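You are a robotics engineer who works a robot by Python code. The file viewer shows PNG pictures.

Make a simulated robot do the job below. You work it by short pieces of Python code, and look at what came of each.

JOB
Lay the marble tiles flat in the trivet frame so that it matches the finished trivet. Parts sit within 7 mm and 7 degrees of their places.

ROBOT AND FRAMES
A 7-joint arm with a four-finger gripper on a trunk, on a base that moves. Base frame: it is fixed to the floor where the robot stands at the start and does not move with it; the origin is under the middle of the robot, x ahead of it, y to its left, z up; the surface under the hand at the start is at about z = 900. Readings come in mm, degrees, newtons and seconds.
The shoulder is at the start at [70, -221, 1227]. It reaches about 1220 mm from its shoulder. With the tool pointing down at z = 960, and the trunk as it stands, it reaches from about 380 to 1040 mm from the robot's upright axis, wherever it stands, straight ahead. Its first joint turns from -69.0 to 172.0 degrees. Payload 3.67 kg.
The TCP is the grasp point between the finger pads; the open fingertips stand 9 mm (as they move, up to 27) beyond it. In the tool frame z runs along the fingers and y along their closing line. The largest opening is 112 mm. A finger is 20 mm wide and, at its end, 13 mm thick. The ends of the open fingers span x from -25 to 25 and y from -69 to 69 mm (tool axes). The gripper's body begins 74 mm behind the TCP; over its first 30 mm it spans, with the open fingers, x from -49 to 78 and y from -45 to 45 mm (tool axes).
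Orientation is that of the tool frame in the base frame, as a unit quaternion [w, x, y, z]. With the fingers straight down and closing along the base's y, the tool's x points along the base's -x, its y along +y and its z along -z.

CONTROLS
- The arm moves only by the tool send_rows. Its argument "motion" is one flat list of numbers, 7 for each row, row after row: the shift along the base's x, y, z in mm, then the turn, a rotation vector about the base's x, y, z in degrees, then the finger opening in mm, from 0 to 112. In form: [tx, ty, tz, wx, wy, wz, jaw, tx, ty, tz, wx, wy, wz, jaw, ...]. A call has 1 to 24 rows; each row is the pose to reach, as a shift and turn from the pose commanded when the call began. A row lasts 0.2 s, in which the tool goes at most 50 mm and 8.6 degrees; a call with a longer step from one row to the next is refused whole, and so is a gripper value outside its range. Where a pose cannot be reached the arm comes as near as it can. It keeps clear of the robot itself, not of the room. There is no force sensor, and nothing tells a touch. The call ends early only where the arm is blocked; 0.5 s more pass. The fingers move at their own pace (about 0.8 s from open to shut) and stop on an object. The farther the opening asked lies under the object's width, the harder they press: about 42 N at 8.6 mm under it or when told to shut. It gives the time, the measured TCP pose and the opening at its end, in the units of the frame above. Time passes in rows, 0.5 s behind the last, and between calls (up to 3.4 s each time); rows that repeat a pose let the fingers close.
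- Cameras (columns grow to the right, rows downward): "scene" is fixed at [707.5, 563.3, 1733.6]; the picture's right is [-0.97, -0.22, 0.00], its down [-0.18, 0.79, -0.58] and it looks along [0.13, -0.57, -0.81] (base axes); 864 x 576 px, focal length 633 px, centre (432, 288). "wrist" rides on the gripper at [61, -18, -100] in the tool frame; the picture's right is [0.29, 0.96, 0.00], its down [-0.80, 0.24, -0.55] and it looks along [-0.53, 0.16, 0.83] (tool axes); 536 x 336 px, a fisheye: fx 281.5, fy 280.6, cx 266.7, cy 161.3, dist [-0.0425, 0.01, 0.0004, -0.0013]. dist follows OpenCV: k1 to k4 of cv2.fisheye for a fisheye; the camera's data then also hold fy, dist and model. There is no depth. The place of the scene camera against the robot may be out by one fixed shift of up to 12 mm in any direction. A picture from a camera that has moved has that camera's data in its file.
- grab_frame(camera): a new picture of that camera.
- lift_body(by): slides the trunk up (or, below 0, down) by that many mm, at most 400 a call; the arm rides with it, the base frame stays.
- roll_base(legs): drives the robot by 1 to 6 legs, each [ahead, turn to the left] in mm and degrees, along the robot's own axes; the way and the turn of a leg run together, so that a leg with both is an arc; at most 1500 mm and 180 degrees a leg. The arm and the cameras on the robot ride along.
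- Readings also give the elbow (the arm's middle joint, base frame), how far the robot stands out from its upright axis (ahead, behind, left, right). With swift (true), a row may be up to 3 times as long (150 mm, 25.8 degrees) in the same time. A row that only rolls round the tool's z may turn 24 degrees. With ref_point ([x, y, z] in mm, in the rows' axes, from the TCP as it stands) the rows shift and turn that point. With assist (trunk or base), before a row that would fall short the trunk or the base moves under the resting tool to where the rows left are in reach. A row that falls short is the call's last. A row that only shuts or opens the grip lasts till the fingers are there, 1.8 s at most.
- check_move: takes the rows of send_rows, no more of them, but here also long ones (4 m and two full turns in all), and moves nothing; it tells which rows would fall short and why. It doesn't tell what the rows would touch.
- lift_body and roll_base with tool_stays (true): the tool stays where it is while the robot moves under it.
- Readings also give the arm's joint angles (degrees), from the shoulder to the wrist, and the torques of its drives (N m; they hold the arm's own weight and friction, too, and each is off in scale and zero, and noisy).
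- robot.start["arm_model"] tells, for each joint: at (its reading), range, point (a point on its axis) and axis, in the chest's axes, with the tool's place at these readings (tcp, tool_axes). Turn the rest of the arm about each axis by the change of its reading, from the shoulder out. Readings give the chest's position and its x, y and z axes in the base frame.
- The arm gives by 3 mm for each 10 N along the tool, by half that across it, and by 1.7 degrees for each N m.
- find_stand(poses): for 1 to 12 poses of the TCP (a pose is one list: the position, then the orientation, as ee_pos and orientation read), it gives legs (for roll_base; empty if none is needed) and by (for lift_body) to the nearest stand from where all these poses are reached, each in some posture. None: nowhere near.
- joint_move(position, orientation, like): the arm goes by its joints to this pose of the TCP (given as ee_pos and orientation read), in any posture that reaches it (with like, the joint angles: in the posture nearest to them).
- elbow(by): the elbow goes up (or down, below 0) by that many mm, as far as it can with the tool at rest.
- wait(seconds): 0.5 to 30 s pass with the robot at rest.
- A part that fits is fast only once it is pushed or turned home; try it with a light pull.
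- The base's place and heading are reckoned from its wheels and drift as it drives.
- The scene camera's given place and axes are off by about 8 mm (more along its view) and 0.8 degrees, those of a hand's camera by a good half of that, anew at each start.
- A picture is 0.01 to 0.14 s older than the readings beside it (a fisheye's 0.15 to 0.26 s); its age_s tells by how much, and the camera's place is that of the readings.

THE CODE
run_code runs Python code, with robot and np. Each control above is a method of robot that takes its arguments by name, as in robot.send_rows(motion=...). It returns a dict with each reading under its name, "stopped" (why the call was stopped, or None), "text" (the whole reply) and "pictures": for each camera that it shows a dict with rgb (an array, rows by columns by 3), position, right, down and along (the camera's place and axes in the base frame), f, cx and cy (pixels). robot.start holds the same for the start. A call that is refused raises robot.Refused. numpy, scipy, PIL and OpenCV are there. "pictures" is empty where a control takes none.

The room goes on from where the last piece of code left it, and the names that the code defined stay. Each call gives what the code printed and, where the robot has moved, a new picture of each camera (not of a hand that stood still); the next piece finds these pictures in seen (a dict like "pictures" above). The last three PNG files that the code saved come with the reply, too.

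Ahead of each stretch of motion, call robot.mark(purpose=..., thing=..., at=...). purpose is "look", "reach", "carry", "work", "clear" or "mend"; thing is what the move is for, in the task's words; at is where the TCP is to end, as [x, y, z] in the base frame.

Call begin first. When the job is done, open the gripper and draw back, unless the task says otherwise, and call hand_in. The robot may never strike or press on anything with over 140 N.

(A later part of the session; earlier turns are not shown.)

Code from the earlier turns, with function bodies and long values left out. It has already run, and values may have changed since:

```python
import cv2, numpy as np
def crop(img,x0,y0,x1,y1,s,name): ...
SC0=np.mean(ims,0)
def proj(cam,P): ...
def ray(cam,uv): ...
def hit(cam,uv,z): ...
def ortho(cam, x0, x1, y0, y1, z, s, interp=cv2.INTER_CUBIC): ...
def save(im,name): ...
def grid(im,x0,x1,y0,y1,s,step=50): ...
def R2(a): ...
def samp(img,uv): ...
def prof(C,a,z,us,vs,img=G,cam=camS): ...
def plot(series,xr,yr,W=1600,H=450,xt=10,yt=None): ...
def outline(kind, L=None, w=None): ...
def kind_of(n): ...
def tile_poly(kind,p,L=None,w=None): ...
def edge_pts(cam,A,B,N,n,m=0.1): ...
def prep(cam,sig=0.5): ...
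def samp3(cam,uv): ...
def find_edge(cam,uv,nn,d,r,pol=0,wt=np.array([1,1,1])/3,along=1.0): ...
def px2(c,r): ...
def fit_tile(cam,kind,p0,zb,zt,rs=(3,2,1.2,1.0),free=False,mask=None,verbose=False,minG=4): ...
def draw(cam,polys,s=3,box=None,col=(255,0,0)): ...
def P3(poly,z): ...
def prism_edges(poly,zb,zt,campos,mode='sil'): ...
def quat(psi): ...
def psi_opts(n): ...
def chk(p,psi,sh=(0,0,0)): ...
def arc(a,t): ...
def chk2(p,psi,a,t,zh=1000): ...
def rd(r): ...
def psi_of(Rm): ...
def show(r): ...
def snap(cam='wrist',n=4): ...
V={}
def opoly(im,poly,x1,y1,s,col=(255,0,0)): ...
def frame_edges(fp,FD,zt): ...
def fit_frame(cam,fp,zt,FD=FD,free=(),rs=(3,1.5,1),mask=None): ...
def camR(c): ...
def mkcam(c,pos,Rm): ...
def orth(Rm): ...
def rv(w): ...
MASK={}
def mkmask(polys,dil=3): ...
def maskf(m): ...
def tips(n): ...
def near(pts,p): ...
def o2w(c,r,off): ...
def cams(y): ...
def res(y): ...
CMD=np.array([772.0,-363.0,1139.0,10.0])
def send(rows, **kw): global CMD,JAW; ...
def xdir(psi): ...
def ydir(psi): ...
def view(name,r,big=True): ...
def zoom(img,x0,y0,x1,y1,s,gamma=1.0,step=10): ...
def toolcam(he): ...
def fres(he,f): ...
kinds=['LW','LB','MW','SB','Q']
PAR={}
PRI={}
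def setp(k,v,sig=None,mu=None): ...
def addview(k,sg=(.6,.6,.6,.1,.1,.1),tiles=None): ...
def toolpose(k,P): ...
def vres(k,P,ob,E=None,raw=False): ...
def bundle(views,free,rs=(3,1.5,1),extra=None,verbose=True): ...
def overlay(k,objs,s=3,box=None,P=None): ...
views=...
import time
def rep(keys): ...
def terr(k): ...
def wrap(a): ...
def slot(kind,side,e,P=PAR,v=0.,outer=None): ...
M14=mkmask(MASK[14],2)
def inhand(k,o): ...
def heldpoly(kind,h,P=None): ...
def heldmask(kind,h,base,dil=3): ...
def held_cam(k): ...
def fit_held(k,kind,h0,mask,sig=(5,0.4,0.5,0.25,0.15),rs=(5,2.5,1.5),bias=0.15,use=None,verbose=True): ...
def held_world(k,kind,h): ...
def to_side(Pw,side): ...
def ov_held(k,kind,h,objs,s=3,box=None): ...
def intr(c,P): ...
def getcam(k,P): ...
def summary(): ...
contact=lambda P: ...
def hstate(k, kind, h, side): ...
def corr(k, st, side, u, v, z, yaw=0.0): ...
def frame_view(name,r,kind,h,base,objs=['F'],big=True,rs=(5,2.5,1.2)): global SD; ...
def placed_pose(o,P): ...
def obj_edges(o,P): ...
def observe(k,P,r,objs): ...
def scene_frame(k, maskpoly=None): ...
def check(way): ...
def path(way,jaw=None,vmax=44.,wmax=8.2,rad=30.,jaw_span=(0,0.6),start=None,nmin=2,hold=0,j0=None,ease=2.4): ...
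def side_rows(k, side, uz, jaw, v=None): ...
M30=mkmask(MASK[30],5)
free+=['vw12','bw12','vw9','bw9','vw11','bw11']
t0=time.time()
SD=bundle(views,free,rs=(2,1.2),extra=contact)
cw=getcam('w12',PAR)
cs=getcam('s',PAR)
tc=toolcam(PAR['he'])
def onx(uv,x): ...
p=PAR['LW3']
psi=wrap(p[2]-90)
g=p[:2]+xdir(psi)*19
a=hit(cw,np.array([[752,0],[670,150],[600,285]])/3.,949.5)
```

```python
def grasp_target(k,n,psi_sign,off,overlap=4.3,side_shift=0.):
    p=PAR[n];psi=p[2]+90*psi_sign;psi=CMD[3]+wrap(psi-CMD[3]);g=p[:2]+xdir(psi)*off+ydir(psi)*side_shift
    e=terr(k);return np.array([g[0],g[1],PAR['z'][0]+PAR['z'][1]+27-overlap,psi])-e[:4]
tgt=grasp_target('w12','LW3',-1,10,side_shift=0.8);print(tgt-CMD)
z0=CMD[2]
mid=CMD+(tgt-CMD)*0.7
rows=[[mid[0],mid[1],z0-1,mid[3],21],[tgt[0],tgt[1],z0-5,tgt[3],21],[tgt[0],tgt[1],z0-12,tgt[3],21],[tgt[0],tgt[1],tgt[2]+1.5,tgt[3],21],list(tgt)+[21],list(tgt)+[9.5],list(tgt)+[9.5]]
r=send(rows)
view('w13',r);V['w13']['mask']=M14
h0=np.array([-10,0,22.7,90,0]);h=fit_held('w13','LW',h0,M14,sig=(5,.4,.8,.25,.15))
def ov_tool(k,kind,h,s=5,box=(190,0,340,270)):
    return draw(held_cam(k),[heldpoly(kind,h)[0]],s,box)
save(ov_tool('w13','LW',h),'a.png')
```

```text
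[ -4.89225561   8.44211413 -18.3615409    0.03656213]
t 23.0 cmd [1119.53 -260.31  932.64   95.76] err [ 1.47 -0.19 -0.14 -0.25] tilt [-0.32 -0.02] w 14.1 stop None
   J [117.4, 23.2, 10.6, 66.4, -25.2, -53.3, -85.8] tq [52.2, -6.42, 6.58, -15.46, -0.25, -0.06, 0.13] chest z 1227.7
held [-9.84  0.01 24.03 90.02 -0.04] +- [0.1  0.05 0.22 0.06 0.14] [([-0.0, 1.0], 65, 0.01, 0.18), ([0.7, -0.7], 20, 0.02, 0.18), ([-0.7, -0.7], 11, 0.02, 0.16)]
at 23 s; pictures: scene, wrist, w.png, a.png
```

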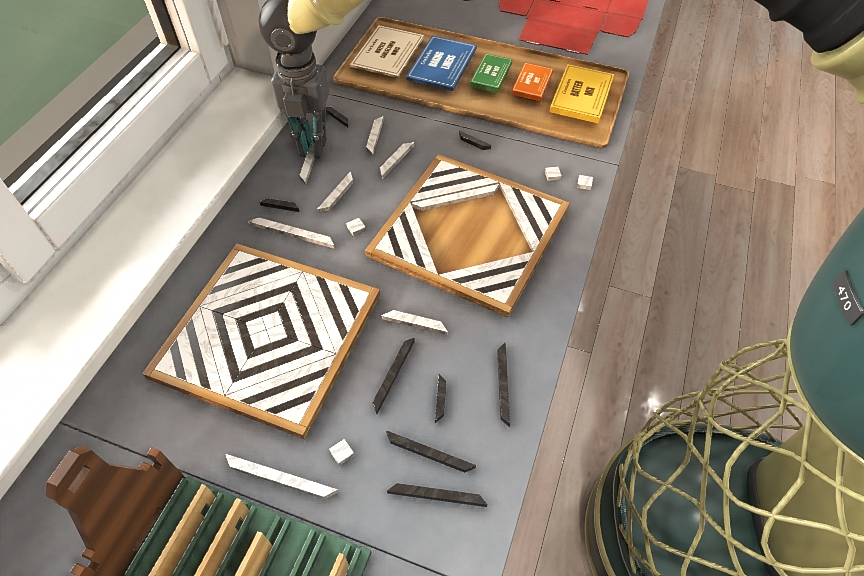

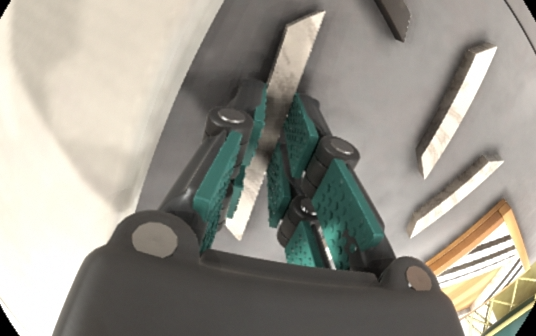

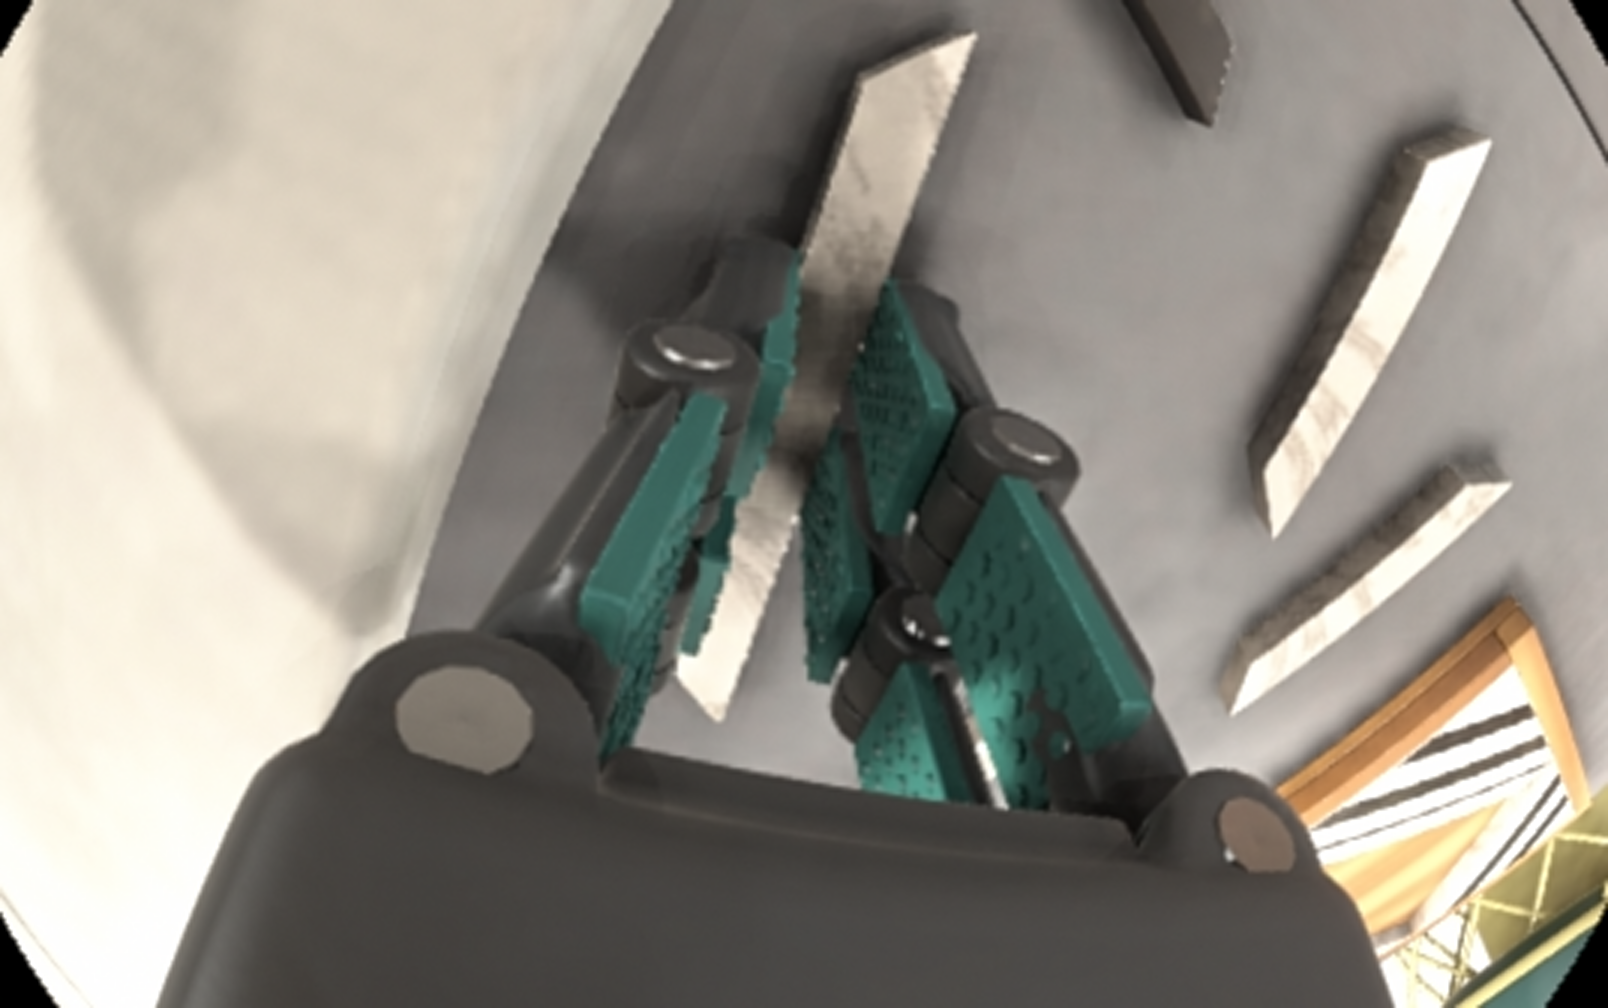

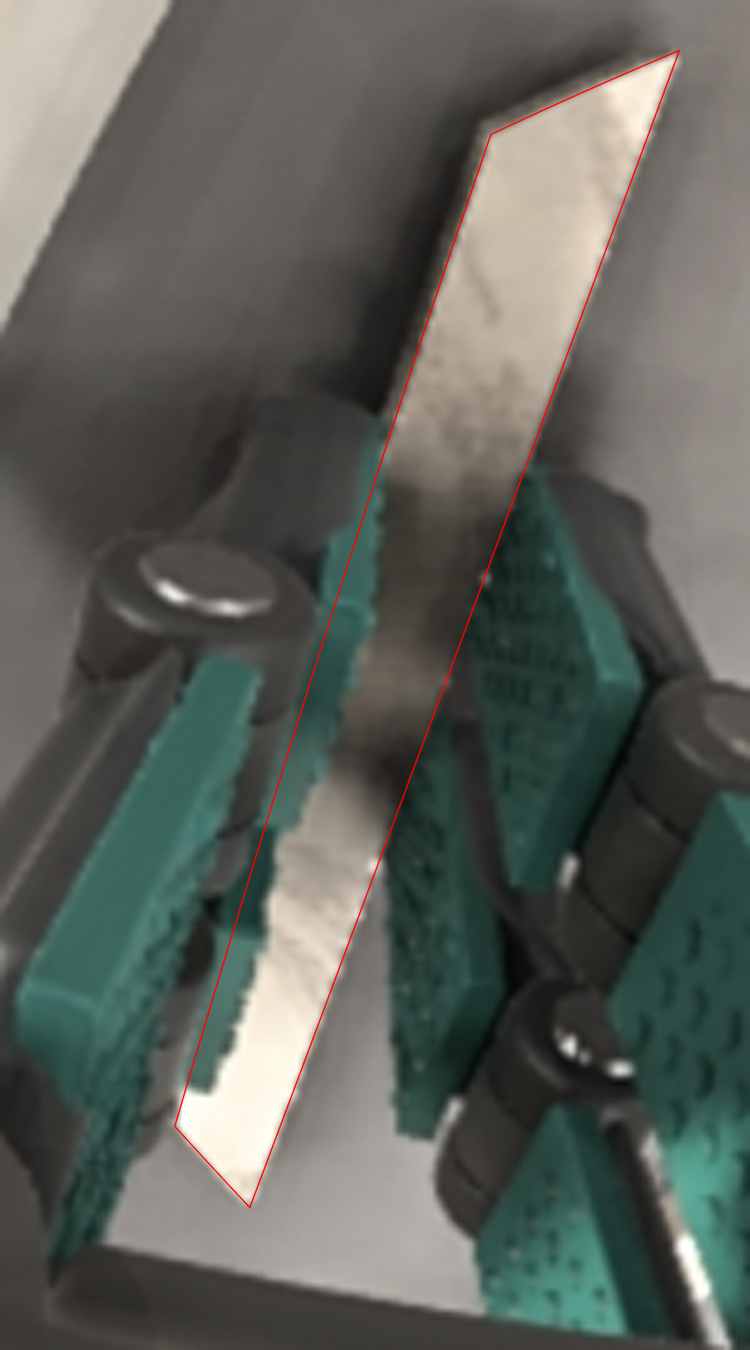

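```python
EF=np.mean([terr(k)[:4] for k in('w8','w9','w11')],0);print(EF)
def place_pose(kind,h,side,u,v,zb,E=None):
    # commanded pose that puts held tile's outer face at u, centre at v, bottom zb over the frame top
    fp=PAR['fp'];A=fp[2]+90*side;cen=fp[:2]+R2(A)@np.array([u-PAR['d'+kind][1]/2,v])
    psi=A-180+h[3]      # tool normal angle n (tool xy) points along base angle psi+180-n
    psi=CMD[3]+wrap(psi-CMD[3]);g=cen-xdir(psi)*h[0]-ydir(psi)*h[1]
    return np.r_[g,PAR['z'][0]+PAR['z'][2]+zb+h[2]+PAR['z'][1],psi]-(EF if E is None else E)
H=PAR['fd'][0]
t=place_pose('LW',h,1,H-1.2,0,4.5);print(t,H)
robot.mark(purpose='carry',thing='long white marble tile',at=[float(t[0]),float(t[1]),float(t[2]-9)])
rows=path([[CMD[0]-6,CMD[1],972,CMD[3]],[t[0],t[1],974,t[3]],t],rad=18,hold=1);print(np.round(rows,1))
r=send(rows)
def hview(name,r,kind,h,side,base=None,skip=None,objs=['F'],show=True,use=None,sig=(1,.15,.3,.1,.15)):
    global SD
    base=M14 if base is None else base
    view(name,r,False);V[name]['mask']=heldmask(kind,h,base);V[name]['skip']=skip or {};addview(name,(1.5,1.5,1.5,.12,.12,.2))
    SD=bundle({name:objs},['v'+name,'b'+name],rs=(5,2.5,1.2));print('terr',np.round(terr(name),2),'sd',np.round(SD['v'+name],2))
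    h=fit_held(name,kind,h,base,sig=sig,rs=(2.5,1.5),use=use);st=hstate(name,kind,h,side);print('state u,v,yaw,z,dz',np.round(st,2))
    if show: save(ov_held(name,kind,h,objs),'w.png')
    return h,st
h,st=hview('w14',r,'LW',h,1,skip={'F':(9,19)})
save(ov_held('w14','LW',h,['F'],12,(255,0,365,90)),'b.png')
```

```text
[0.89850619 0.49870649 0.28690921 0.01477908]
[756.53505838 -72.44205263 954.74029289  29.82131241] 80.76060810380064
[[1117.4 -260.3  946.3   95.8    9.5]
 [1094.9 -250.5  972.1   92.3    9.5]
 [1058.2 -231.2  972.3   85.6    9.5]
 [1021.6 -212.   972.5   78.8    9.5]
 [ 985.  -192.7  972.7   72.     9.5]
 [ 948.4 -173.4  972.9   65.3    9.5]
 [ 911.8 -154.1  973.1   58.5    9.5]
 [ 875.2 -134.9  973.3   51.7    9.5]
 [ 838.6 -115.6  973.5   45.     9.5]
 [ 802.   -96.3  973.7   38.2    9.5]
 [ 765.4  -77.1  973.3   31.5    9.5]
 [ 756.5  -72.4  958.7   29.8    9.5]
 [ 756.5  -72.4  954.7   29.8    9.5]
 [ 756.5  -72.4  954.7   29.8    9.5]]
t 26.2 cmd [756.54 -72.44 954.74  29.82] err [-0.14 -0.86 -0.24  0.09] tilt [-0.14  0.08] w 14.1 stop None
   J [143.5, -2.8, 2.4, 125.6, 3.1, -17.9, -19.3] tq [35.74, 3.68, -0.8, -9.01, -0.39, -0.18, 0.19] chest z 1227.2
w14 F:296/0.14
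terr [-1.    0.84  1.5   0.15 -0.08  0.08] sd [0.36 0.18 0.15 0.07 0.09 0.1 ]
held [-10.19   0.    24.17  89.96  -0.04] +- [0.1  0.05 0.19 0.05 0.13] [([0.0, 1.0], 64, 0.01, 0.33), ([0.7, -0.7], 13, 0.02, 0.39), ([-0.7, -0.7], 8, 0.03, 0.19)]
state u,v,yaw,z,dz [80.88  1.18  0.21  5.56  0.2 ]
at 26 s; pictures: scene, wrist, w.png, b.png
```

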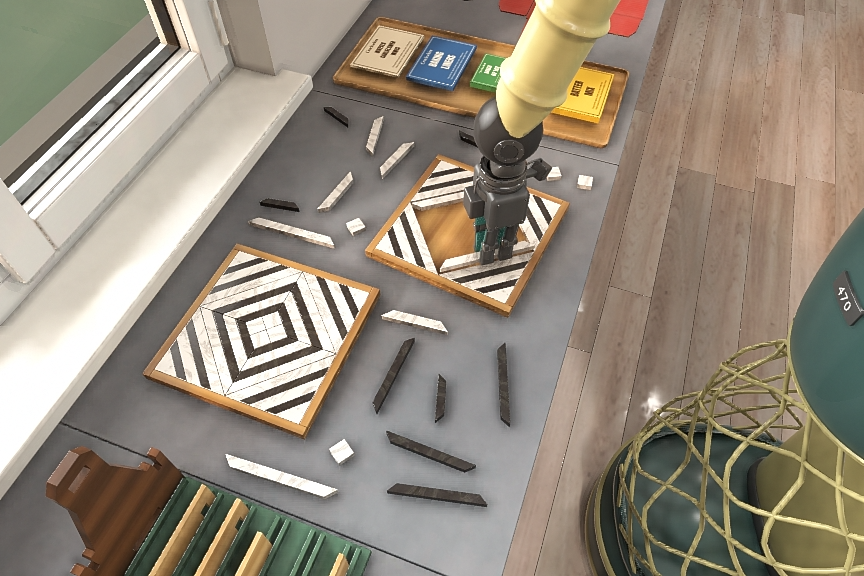

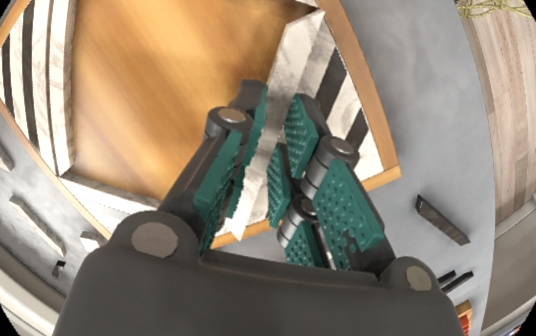

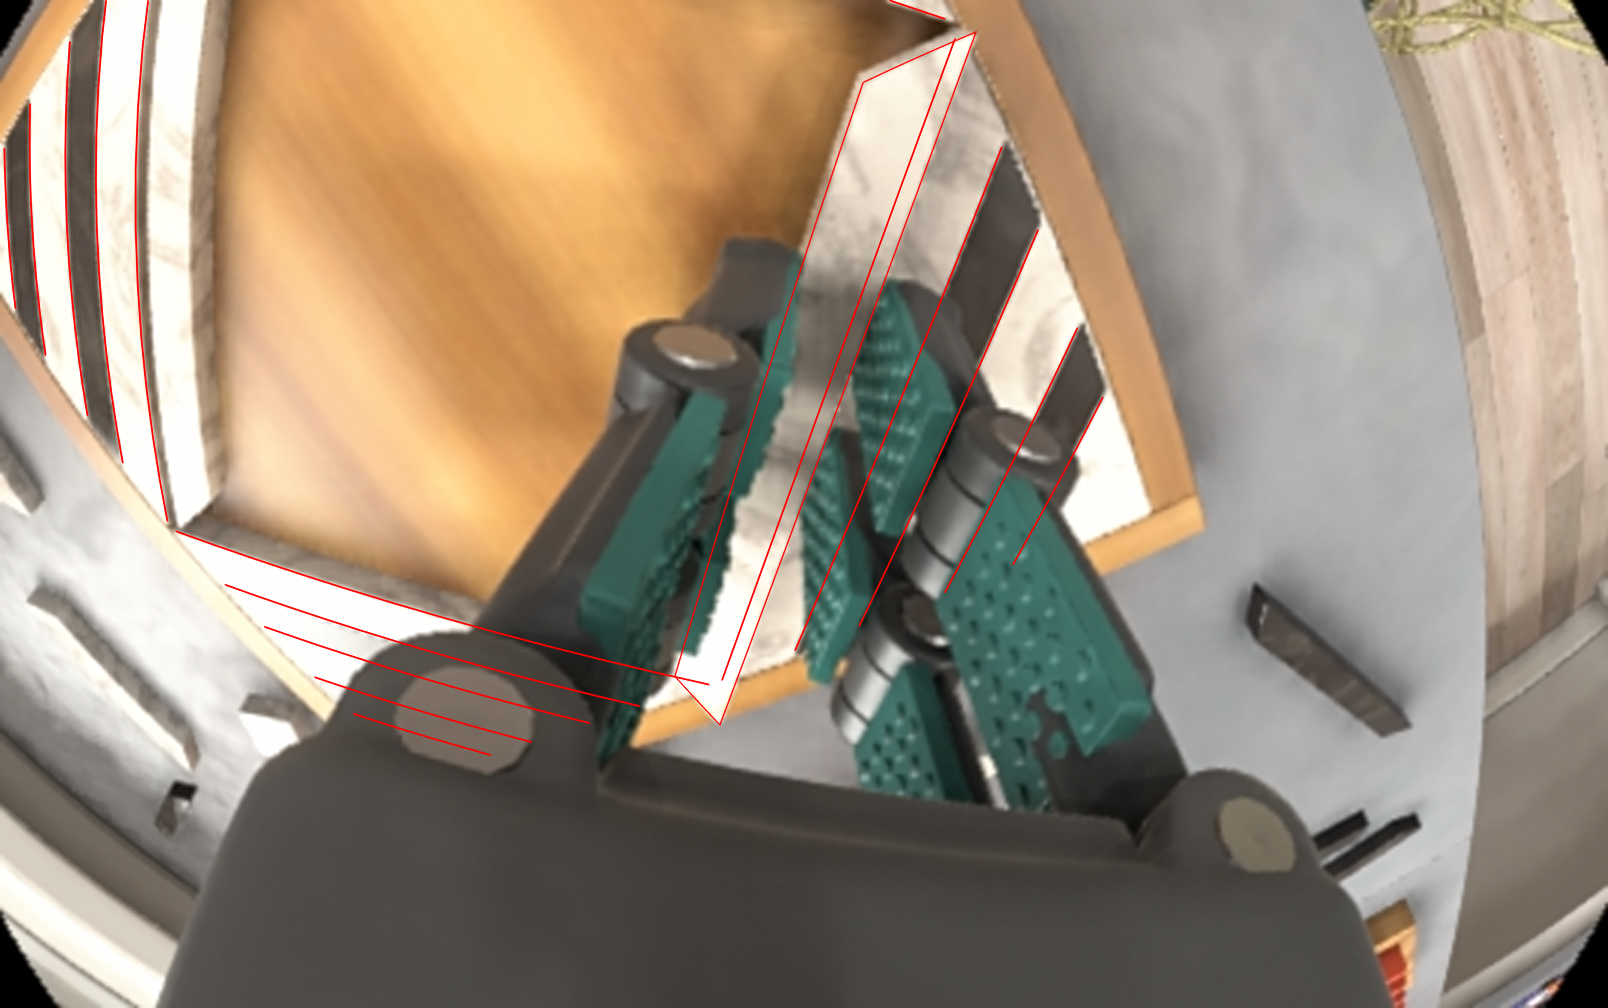

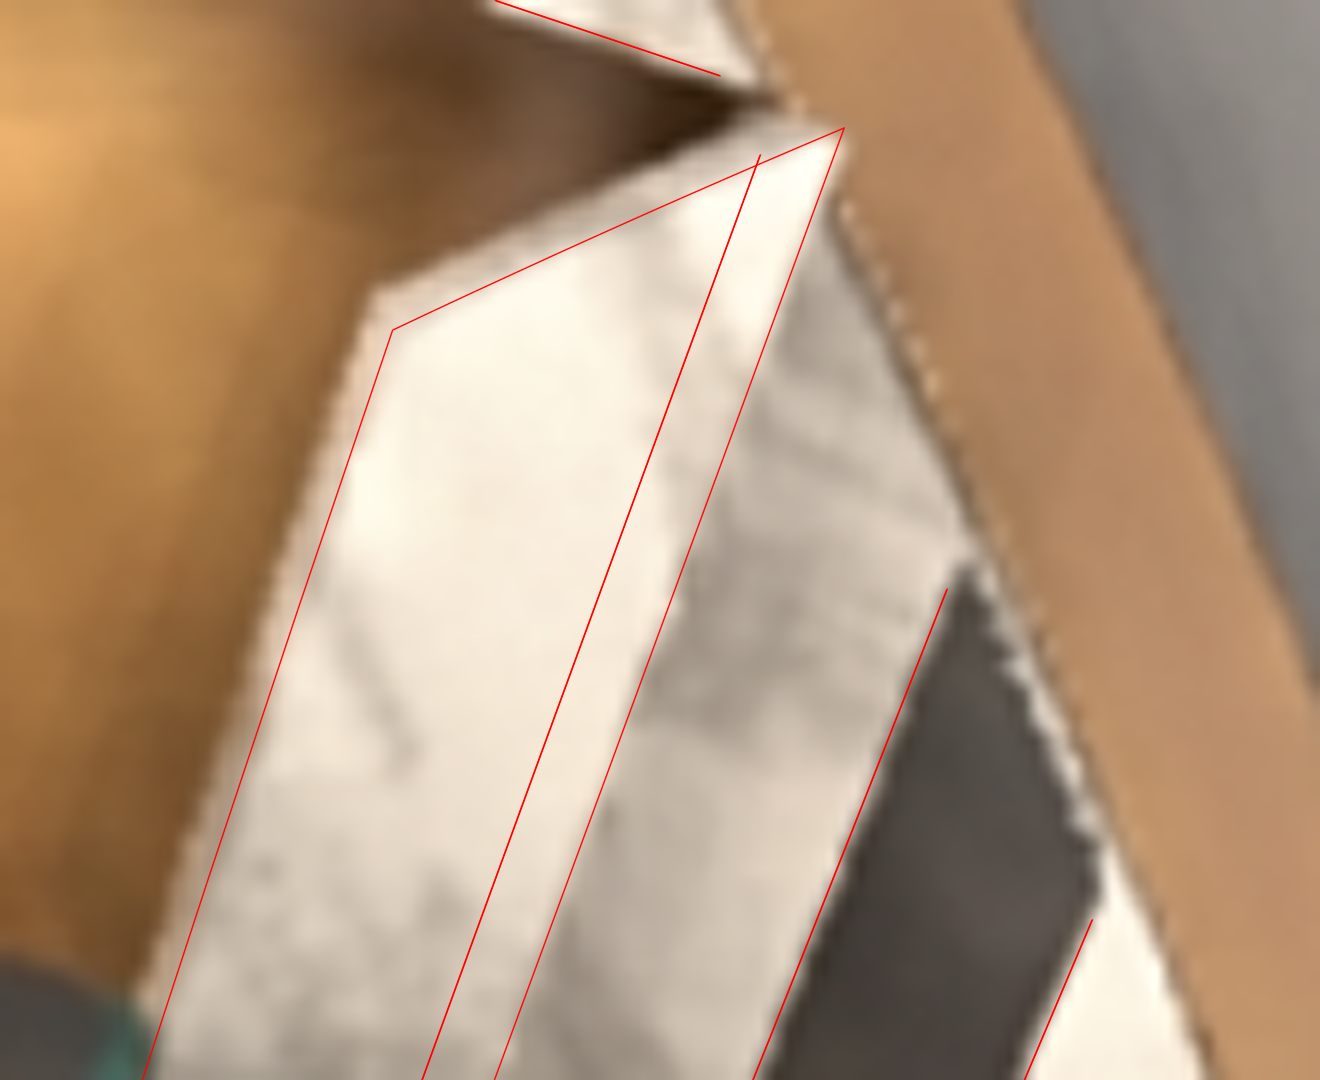

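```python
setp('rd',[114.8,127.6,0.],[2,2,1.0])
_oe2=obj_edges
def obj_edges(o,P):
    if o=='R':
        fp=P['fp'];zt=P['z'][0]+P['z'][2]+P['rd'][2];A=[];B=[];N=[]
        for k in range(4):
            Rk=R2(fp[2]+45+90*k)
            for u in P['rd'][:2]:
                for a,b in((-u+4,0),(0,u-4)):
                    A.append(np.r_[Rk@[u,a]+fp[:2],zt]);B.append(np.r_[Rk@[u,b]+fp[:2],zt]);N.append(np.r_[Rk[:,0],0])
        return np.array(A),np.array(B),np.array(N)
    return _oe2(o,P)
_obs=observe
def observe(k,P,r,objs):
    out=_obs(k,P,r,[o for o in objs if o!='R'])
    if 'R' in objs:
        cam=getcam(k,P);mf=maskf(V[k]['mask']) if (k!='s' and V[k].get('mask') is not None) else (lambda q:np.ones(len(q),bool))
        A,B,N=obj_edges('R',P);L=[]
        for e in range(len(A)):
            outer=(e%4)>=2;vis=N[e]@(cam['position']-A[e])>0
            if outer and vis: continue
            mid=(A[e]+B[e])/2-cam['position']
            if mid@cam['along']<0.3*np.linalg.norm(mid): continue
            n=int(np.clip(np.linalg.norm(proj(cam,A[e])-proj(cam,B[e]))/2.0,4,80));m=0.02
            Pp,uv,nn,d=edge_pts(cam,A[e],B[e],N[e],n,m);ok=mf(uv)
            if ok.sum()<3: continue
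            pol=-1 if outer else 1
            q,g=find_edge(cam,uv,nn,d,r,pol,np.array([1,0,-1.]));ok&=g>10
            if ok.sum()<3: continue
            ok&=g>0.5*np.median(g[ok]);c=ok.sum()
            L.append((np.full(c,e),np.linspace(m,1-m,n)[ok],q[ok],nn[ok],np.full(c,0),np.full(c,1),np.full(c,0.6/np.sqrt(1+c/12))))
        if L: out.append(('R',)+tuple(np.concatenate([l[i] for l in L]) for i in range(7)))
    return out
SD=bundle({k:['R'] for k in('w8','w9','w11')},['rd'],rs=(5,2.5,1.5));rep(['rd'])
for k in('s','w8','w9','w11','w1','w2'): views[k]=views[k]+['R']
views['w14']=['F','R'];PRI['vw14']=(np.zeros(6),np.array([.8,.8,.8,.1,.1,.12]));free+=['rd','vw14','bw14']
SD=bundle({'w14':['F','R']},['vw14','bw14'],rs=(3,1.5));print(terr('w14'))
t0=time.time();SD=bundle(views,free,rs=(1.5,1.2),extra=contact);print(time.time()-t0)
rep(['he','fg','z','fp','fd','rd']+['d'+k for k in kinds]+['v'+k for k in views if k!='s']);print(terr('w14'))
h=fit_held('w13','LW',h,M14,sig=(5,.4,.8,.25,.15));st=hstate('w14','LW',h,1);H=PAR['fd'][0];print(np.round(st,2),H,2*H-PAR['dLW'][0])
def ov_held(k,kind,h,objs,s=3,box=None):
    cam=getcam(k,PAR);pol=[]
    for o in objs:
        A,B,N=obj_edges(o,PAR);pol+=[np.array([a,b]) for a,b in list(zip(A,B))[:(20 if o in('F','R') else 4)]]
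    return draw(cam,pol+([held_world(k,kind,h)[0]] if kind else []),s,box)
save(ov_held('w14','LW',h,['F','R']),'a.png');save(ov_held('w14','LW',h,['F','R'],12,(255,0,365,90)),'b.png')
```

```text
w8 R:472/0.20
w9 R:471/0.19
w11 R:531/0.17
rd [113.95 125.8   -0.41] +- [0.03 0.05 0.05]
w14 F:295/0.14 R:326/0.27
[-0.98884819  0.85364331  1.46609317  0.15956169 -0.11160758  0.05372168]
s F:523/0.12 LW1:120/0.09 LW2:85/0.10 LW3:63/0.25 LW4:86/0.17 LB1:85/0.12 LB2:98/0.09 LB3:104/0.12 LB4:84/0.23 MW1:70/0.09 MW2:53/0.09 MW3:38/0.19 MW4:48/0.11 SB1:46/0.18 SB2:40/0.12 SB3:32/0.14 SB4:37/0.13 Q1:34/0.16 Q2:18/0.10 Q3:16/0.16 Q4:20/0.19 R:356/0.15
w0 LW4:97/0.13 Q3:26/0.17 Q4:15/0.14 SB4:35/0.12
w1 F:430/0.21 LW4:68/0.45 Q3:36/0.13 SB4:56/0.12 MW2:20/0.18 MW3:61/0.22 MW4:60/0.16 Q2:6/0.17 R:324/0.19
w2 F:368/0.16 LW4:184/0.55 Q4:68/0.18 R:194/0.30
w3 F:393/0.18 Q4:84/0.19 LW14:92/0.31
w5 F:236/0.18 LW34:77/0.22
w8 F:610/0.19 SB4:35/0.09 MW4:105/0.18 R:472/0.19
w12 LW3:156/0.28 MW3:144/0.12 MW4:115/0.10 SB3:56/0.19 F:179/0.12
w9 F:611/0.20 SB4:45/0.06 MW4:101/0.16 MW3:72/0.09 R:471/0.17
w11 F:634/0.23 SB4:16/0.10 MW4:111/0.14 MW3:43/0.12 R:531/0.16
w14 F:294/0.14 R:327/0.26
25.171130657196045
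he [ 3.93 -1.7  -5.88  0.04  0.09 -0.07] +- [0.21 0.14 0.58 0.04 0.04 0.06]
fg [14.99 20.02  9.12 26.98  0.12] +- [0.08 0.14 0.49 0.56 0.12]
z [898.64   9.7   17.9 ] +- [0.68 0.22 0.22]
fp [ 802.37 -130.41   29.78] +- [0.34 0.35 0.07]
fd [ 80.69  95.13 107.26 122.79 134.82] +- [0.12 0.14 0.15 0.17 0.19]
rd [113.88 125.76  -0.35] +- [0.16 0.18 0.05]
dLW [157.74  13.59] +- [0.29 0.08]
dLB [129.15  11.88] +- [0.47 0.18]
dMW [102.94  14.45] +- [0.29 0.11]
dSB [71.26 11.43] +- [0.51 0.2 ]
dQ [23.49 23.79] +- [0.11 0.1 ]
vw0 [ 3.53  3.01  0.61  0.06 -0.11  0.21] +- [0.73 0.75 0.57 0.09 0.08 0.1 ]
vw1 [ 2.23  1.7  -0.91  0.05  0.11  0.1 ] +- [0.42 0.37 0.4  0.06 0.06 0.05]
vw2 [ 0.99  0.65  0.39 -0.01  0.05  0.08] +- [0.37 0.36 0.33 0.05 0.07 0.05]
vw3 [-0.76 -0.38  0.71 -0.04 -0.12 -0.07] +- [0.37 0.37 0.33 0.05 0.06 0.06]
vw5 [-0.37  0.21 -0.96  0.09  0.03 -0.02] +- [0.45 0.52 0.36 0.06 0.08 0.08]
vw8 [ 0.31  0.38 -0.07  0.02  0.02  0.04] +- [0.29 0.29 0.27 0.04 0.05 0.05]
vw12 [ 0.82 -1.06 -0.16  0.03 -0.06  0.12] +- [0.61 0.49 0.34 0.08 0.05 0.06]
vw9 [ 1.04 -1.26  0.44 -0.03  0.02  0.02] +- [0.29 0.29 0.27 0.04 0.05 0.05]
vw11 [-0.28  0.18 -0.28 -0.03  0.03  0.03] +- [0.3  0.3  0.27 0.05 0.05 0.05]
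vw14 [-0.76  1.11  1.22 -0.01  0.05  0.06] +- [0.35 0.38 0.28 0.05 0.06 0.06]
[-0.69713402  0.5700455   1.21467119  0.16169886 -0.08783686  0.11151964]
held [-9.86  0.04 24.18 90.05 -0.03] +- [0.1  0.05 0.22 0.06 0.14] [([-0.0, 1.0], 65, -0.0, 0.18), ([0.7, -0.7], 20, 0.01, 0.18), ([-0.7, -0.7], 11, -0.01, 0.16)]
[80.87  1.48  0.15  5.53  0.17] 80.68910790385259 3.6356676429380173
at 26 s; pictures: a.png, b.png
```

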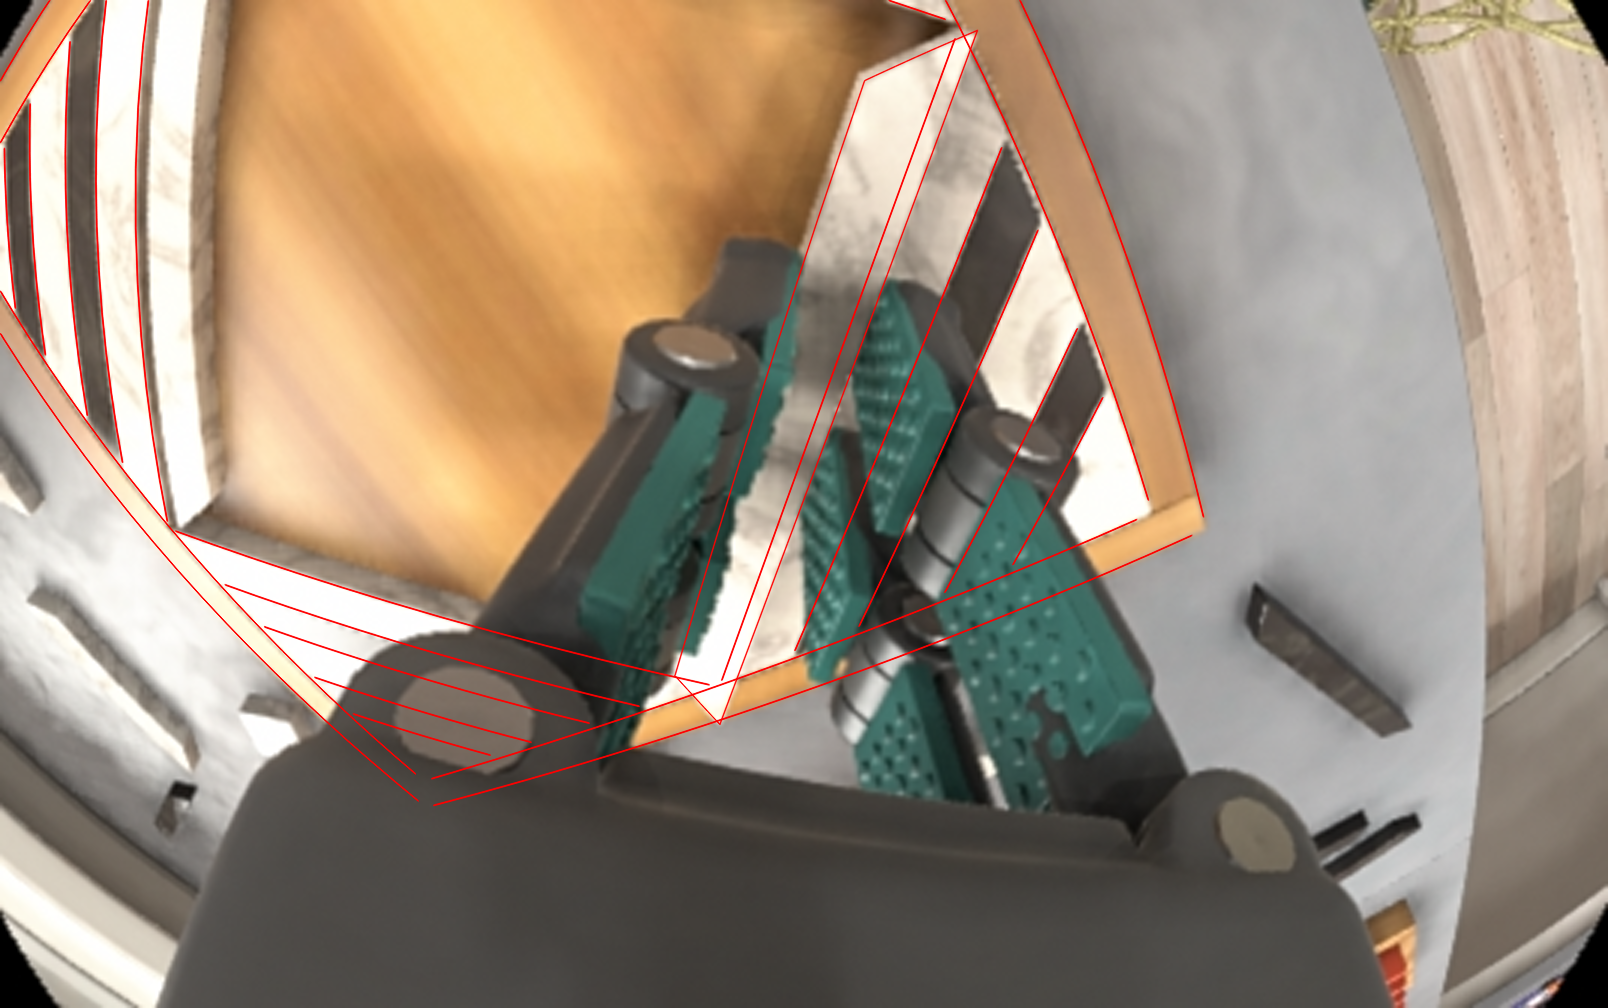

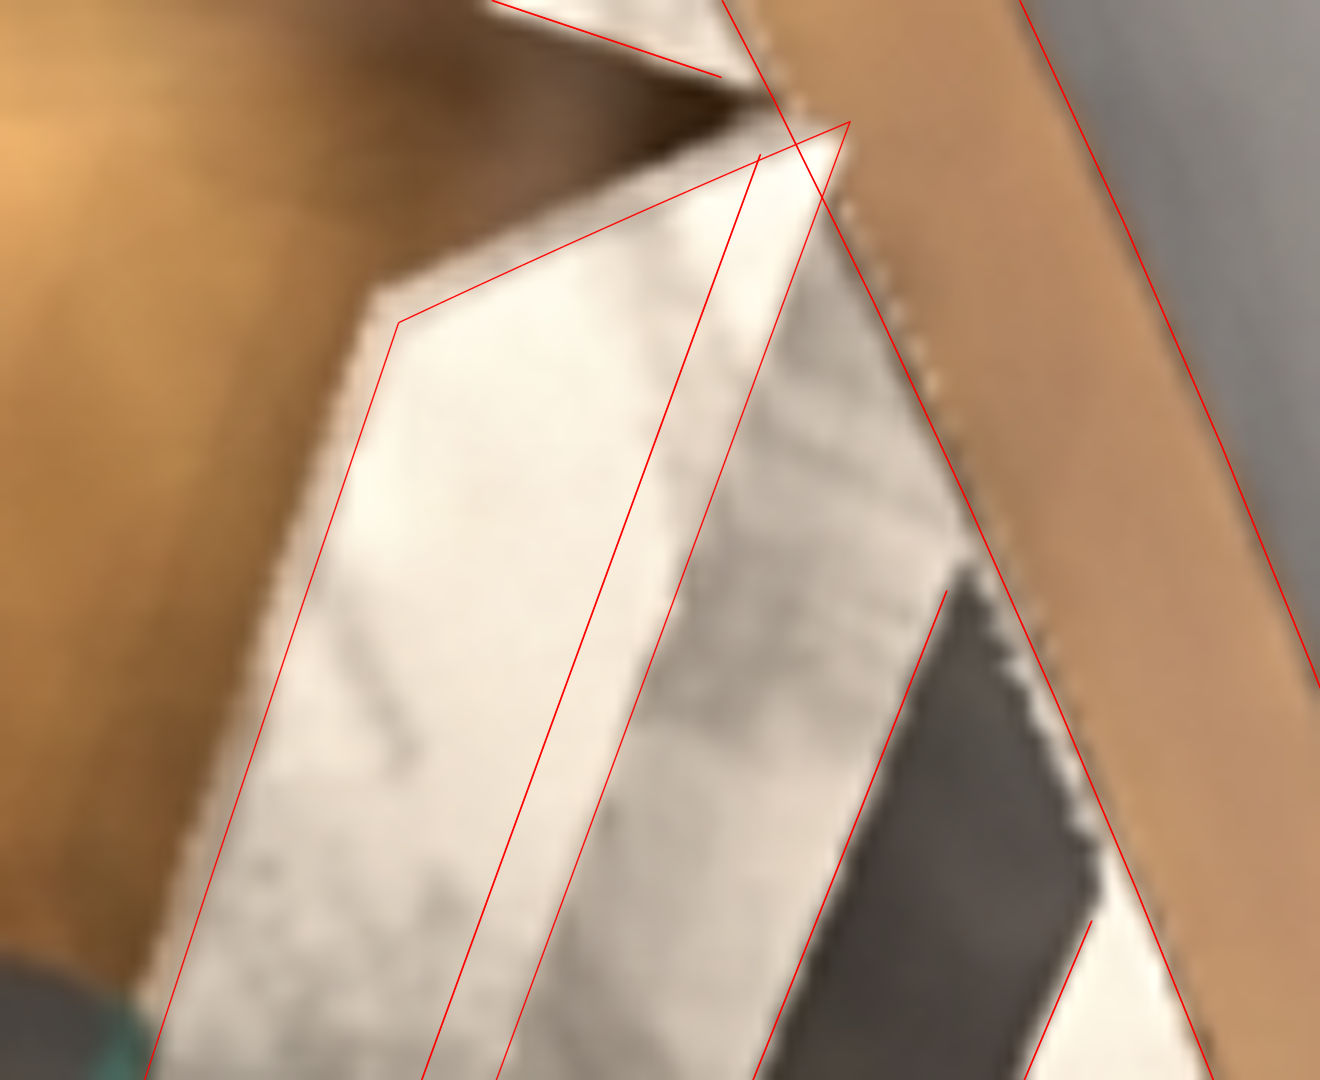

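```python
FR=['F','R']
def go(t,jaw,n=2,hold=1,lead=0.8):
    c=CMD.copy();rows=[]
    for i in range(1,n+1):
        f=i/n;fl=min(1,f/lead*1.3);fz=1-(1-f)**1.4
        rows.append([c[0]+(t[0]-c[0])*fl,c[1]+(t[1]-c[1])*fl,c[2]+(t[2]-c[2])*fz,c[3]+(t[3]-c[3])*fl,jaw])
    return rows+[list(rows[-1]) for i in range(hold)]
t=corr('w14',st,1,H-1.8,-0.1,1.2);print(t-CMD)
r=send(go(t,9.5))
hh,st=hview('w15',r,'LW',h,1,skip={'F':(9,19)},objs=FR,show=False);st=hstate('w15','LW',h,1);print(np.round(st,2))
save(ov_held('w15','LW',h,FR,12,(255,0,365,90)),'b.png')
```

```text
[ 2.32984447 -0.92340137 -4.33182289 -0.15036226]
t 26.8 cmd [758.86 -73.37 950.41  29.67] err [-0.56  0.57  1.49 -0.13] tilt [0.05 0.25] w 14.1 stop None
   J [142.9, -2.8, 2.2, 125.2, 3.2, -17.6, -19.1] tq [36.06, 3.15, -0.2, -6.62, -0.12, 0.03, 0.28] chest z 1227.2
w15 F:287/0.15 R:350/0.25
terr [-0.    0.22  1.38  0.34 -0.12  0.18] sd [0.09 0.1  0.09 0.04 0.05 0.04]
held [-10.32   0.04  24.16  89.95   0.02] +- [0.1  0.05 0.19 0.05 0.13] [([0.0, 1.0], 65, -0.04, 0.33), ([0.7, -0.7], 20, 0.03, 0.29), ([-0.7, -0.7], 7, -0.04, 0.27)]
state u,v,yaw,z,dz [78.31 -0.95  0.27  1.39  0.07]
[78.31 -0.51  0.18  1.36  0.17]
at 27 s; pictures: scene, wrist, b.png
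```

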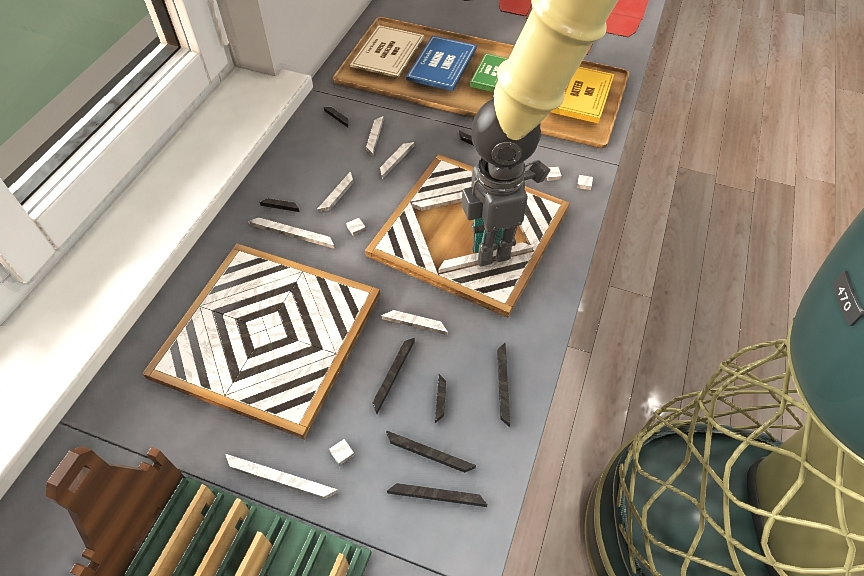

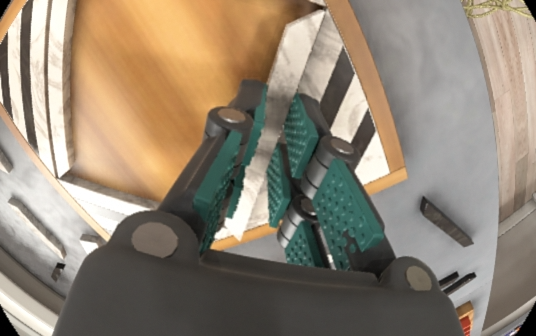

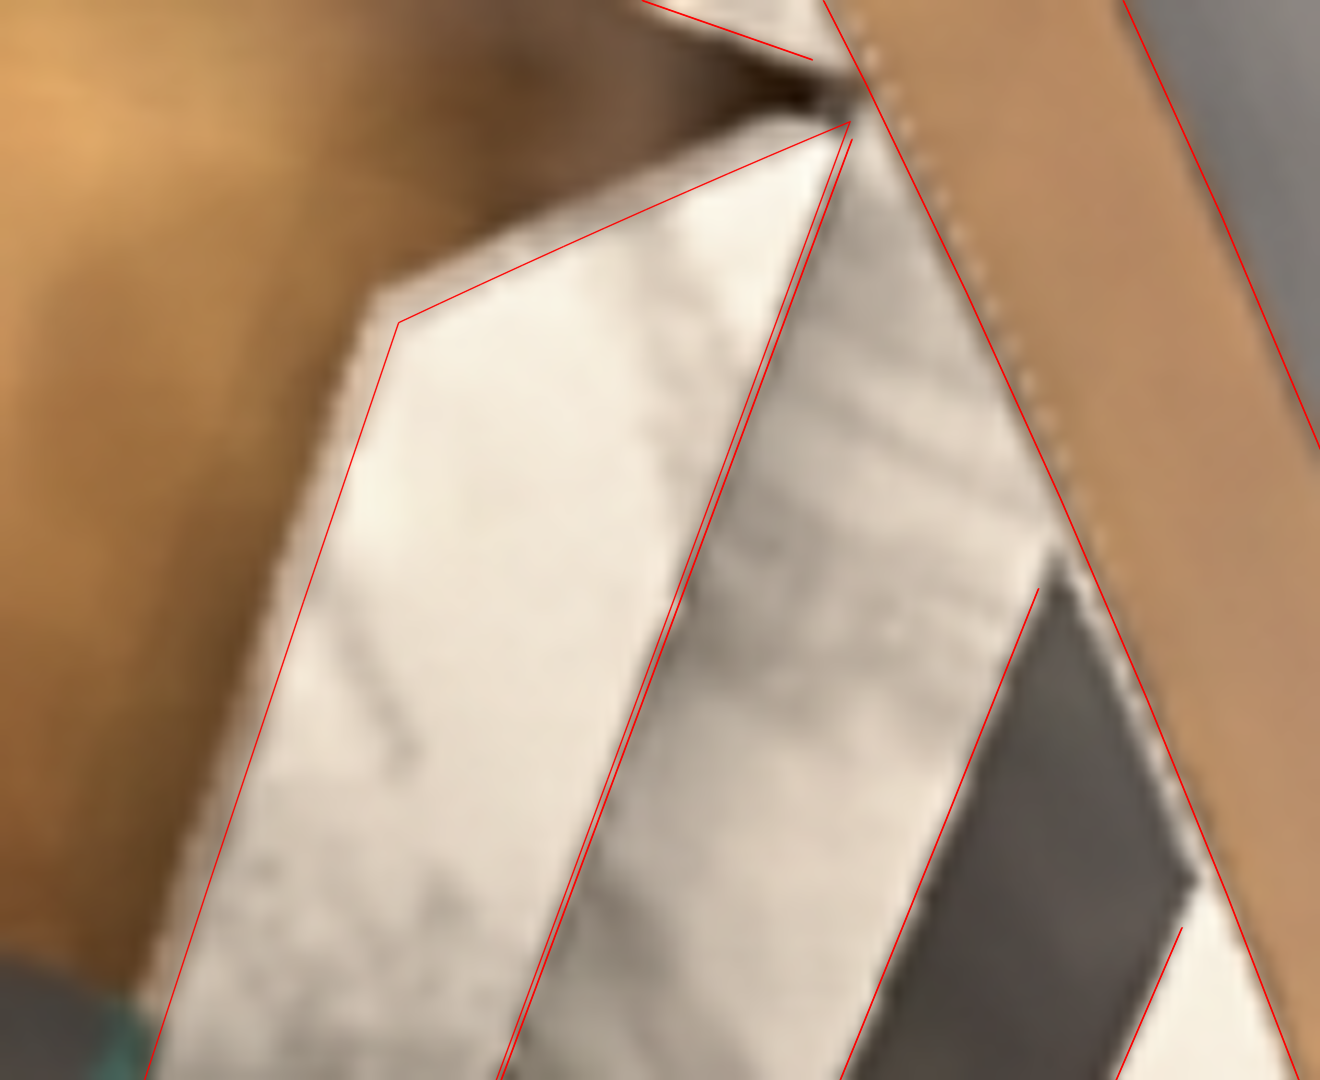

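```python
t1=corr('w15',st,1,H-2.0,0.1,-4.8,yaw=0.05);t2=corr('w15',st,1,H+0.5,0.1,-5.2,yaw=0.05);print(t1-CMD,t2-CMD)
rows=go(t1,9.5,n=2,hold=0)+[list(t1+(t2-t1)*0.6)+[9.5],list(t2)+[9.5],list(t2)+[9.5]]
r=send(rows)
hh,st=hview('w16',r,'LW',h,1,skip={'F':(9,19)},objs=FR,show=False);print(np.round(hstate('w16','LW',h,1),2))
save(ov_held('w16','LW',h,FR,12,(255,0,365,90)),'b.png')
```

```text
[-0.74032651  0.03366569 -6.1649333  -0.1250533 ] [-1.98202099  2.2035032  -6.5649333  -0.1250533 ]
t 27.9 cmd [756.88 -71.16 943.84  29.55] err [-0.68 -0.84  0.96  0.25] tilt [0. 0.] w 14.1 stop None
   J [142.3, -3.0, 2.4, 125.3, 3.2, -16.9, -19.1] tq [34.84, 4.88, 0.92, -8.89, -0.04, 0.12, 0.43] chest z 1227.2
w16 F:249/0.15 R:324/0.24
terr [ 0.44 -0.35  1.19  0.25 -0.05  0.06] sd [0.08 0.09 0.09 0.04 0.05 0.05]
held [-10.25  -0.05  24.37  90.    -0.04] +- [0.09 0.05 0.18 0.05 0.13] [([-0.0, 1.0], 58, 0.06, 0.38), ([0.7, -0.7], 20, 0.02, 0.25), ([-0.7, -0.7], 9, 0.02, 0.11)]
state u,v,yaw,z,dz [80.29 -0.39  0.01 -5.58  0.15]
[80.38 -0.01 -0.04 -5.39  0.13]
at 28 s; pictures: scene, wrist, b.png
```

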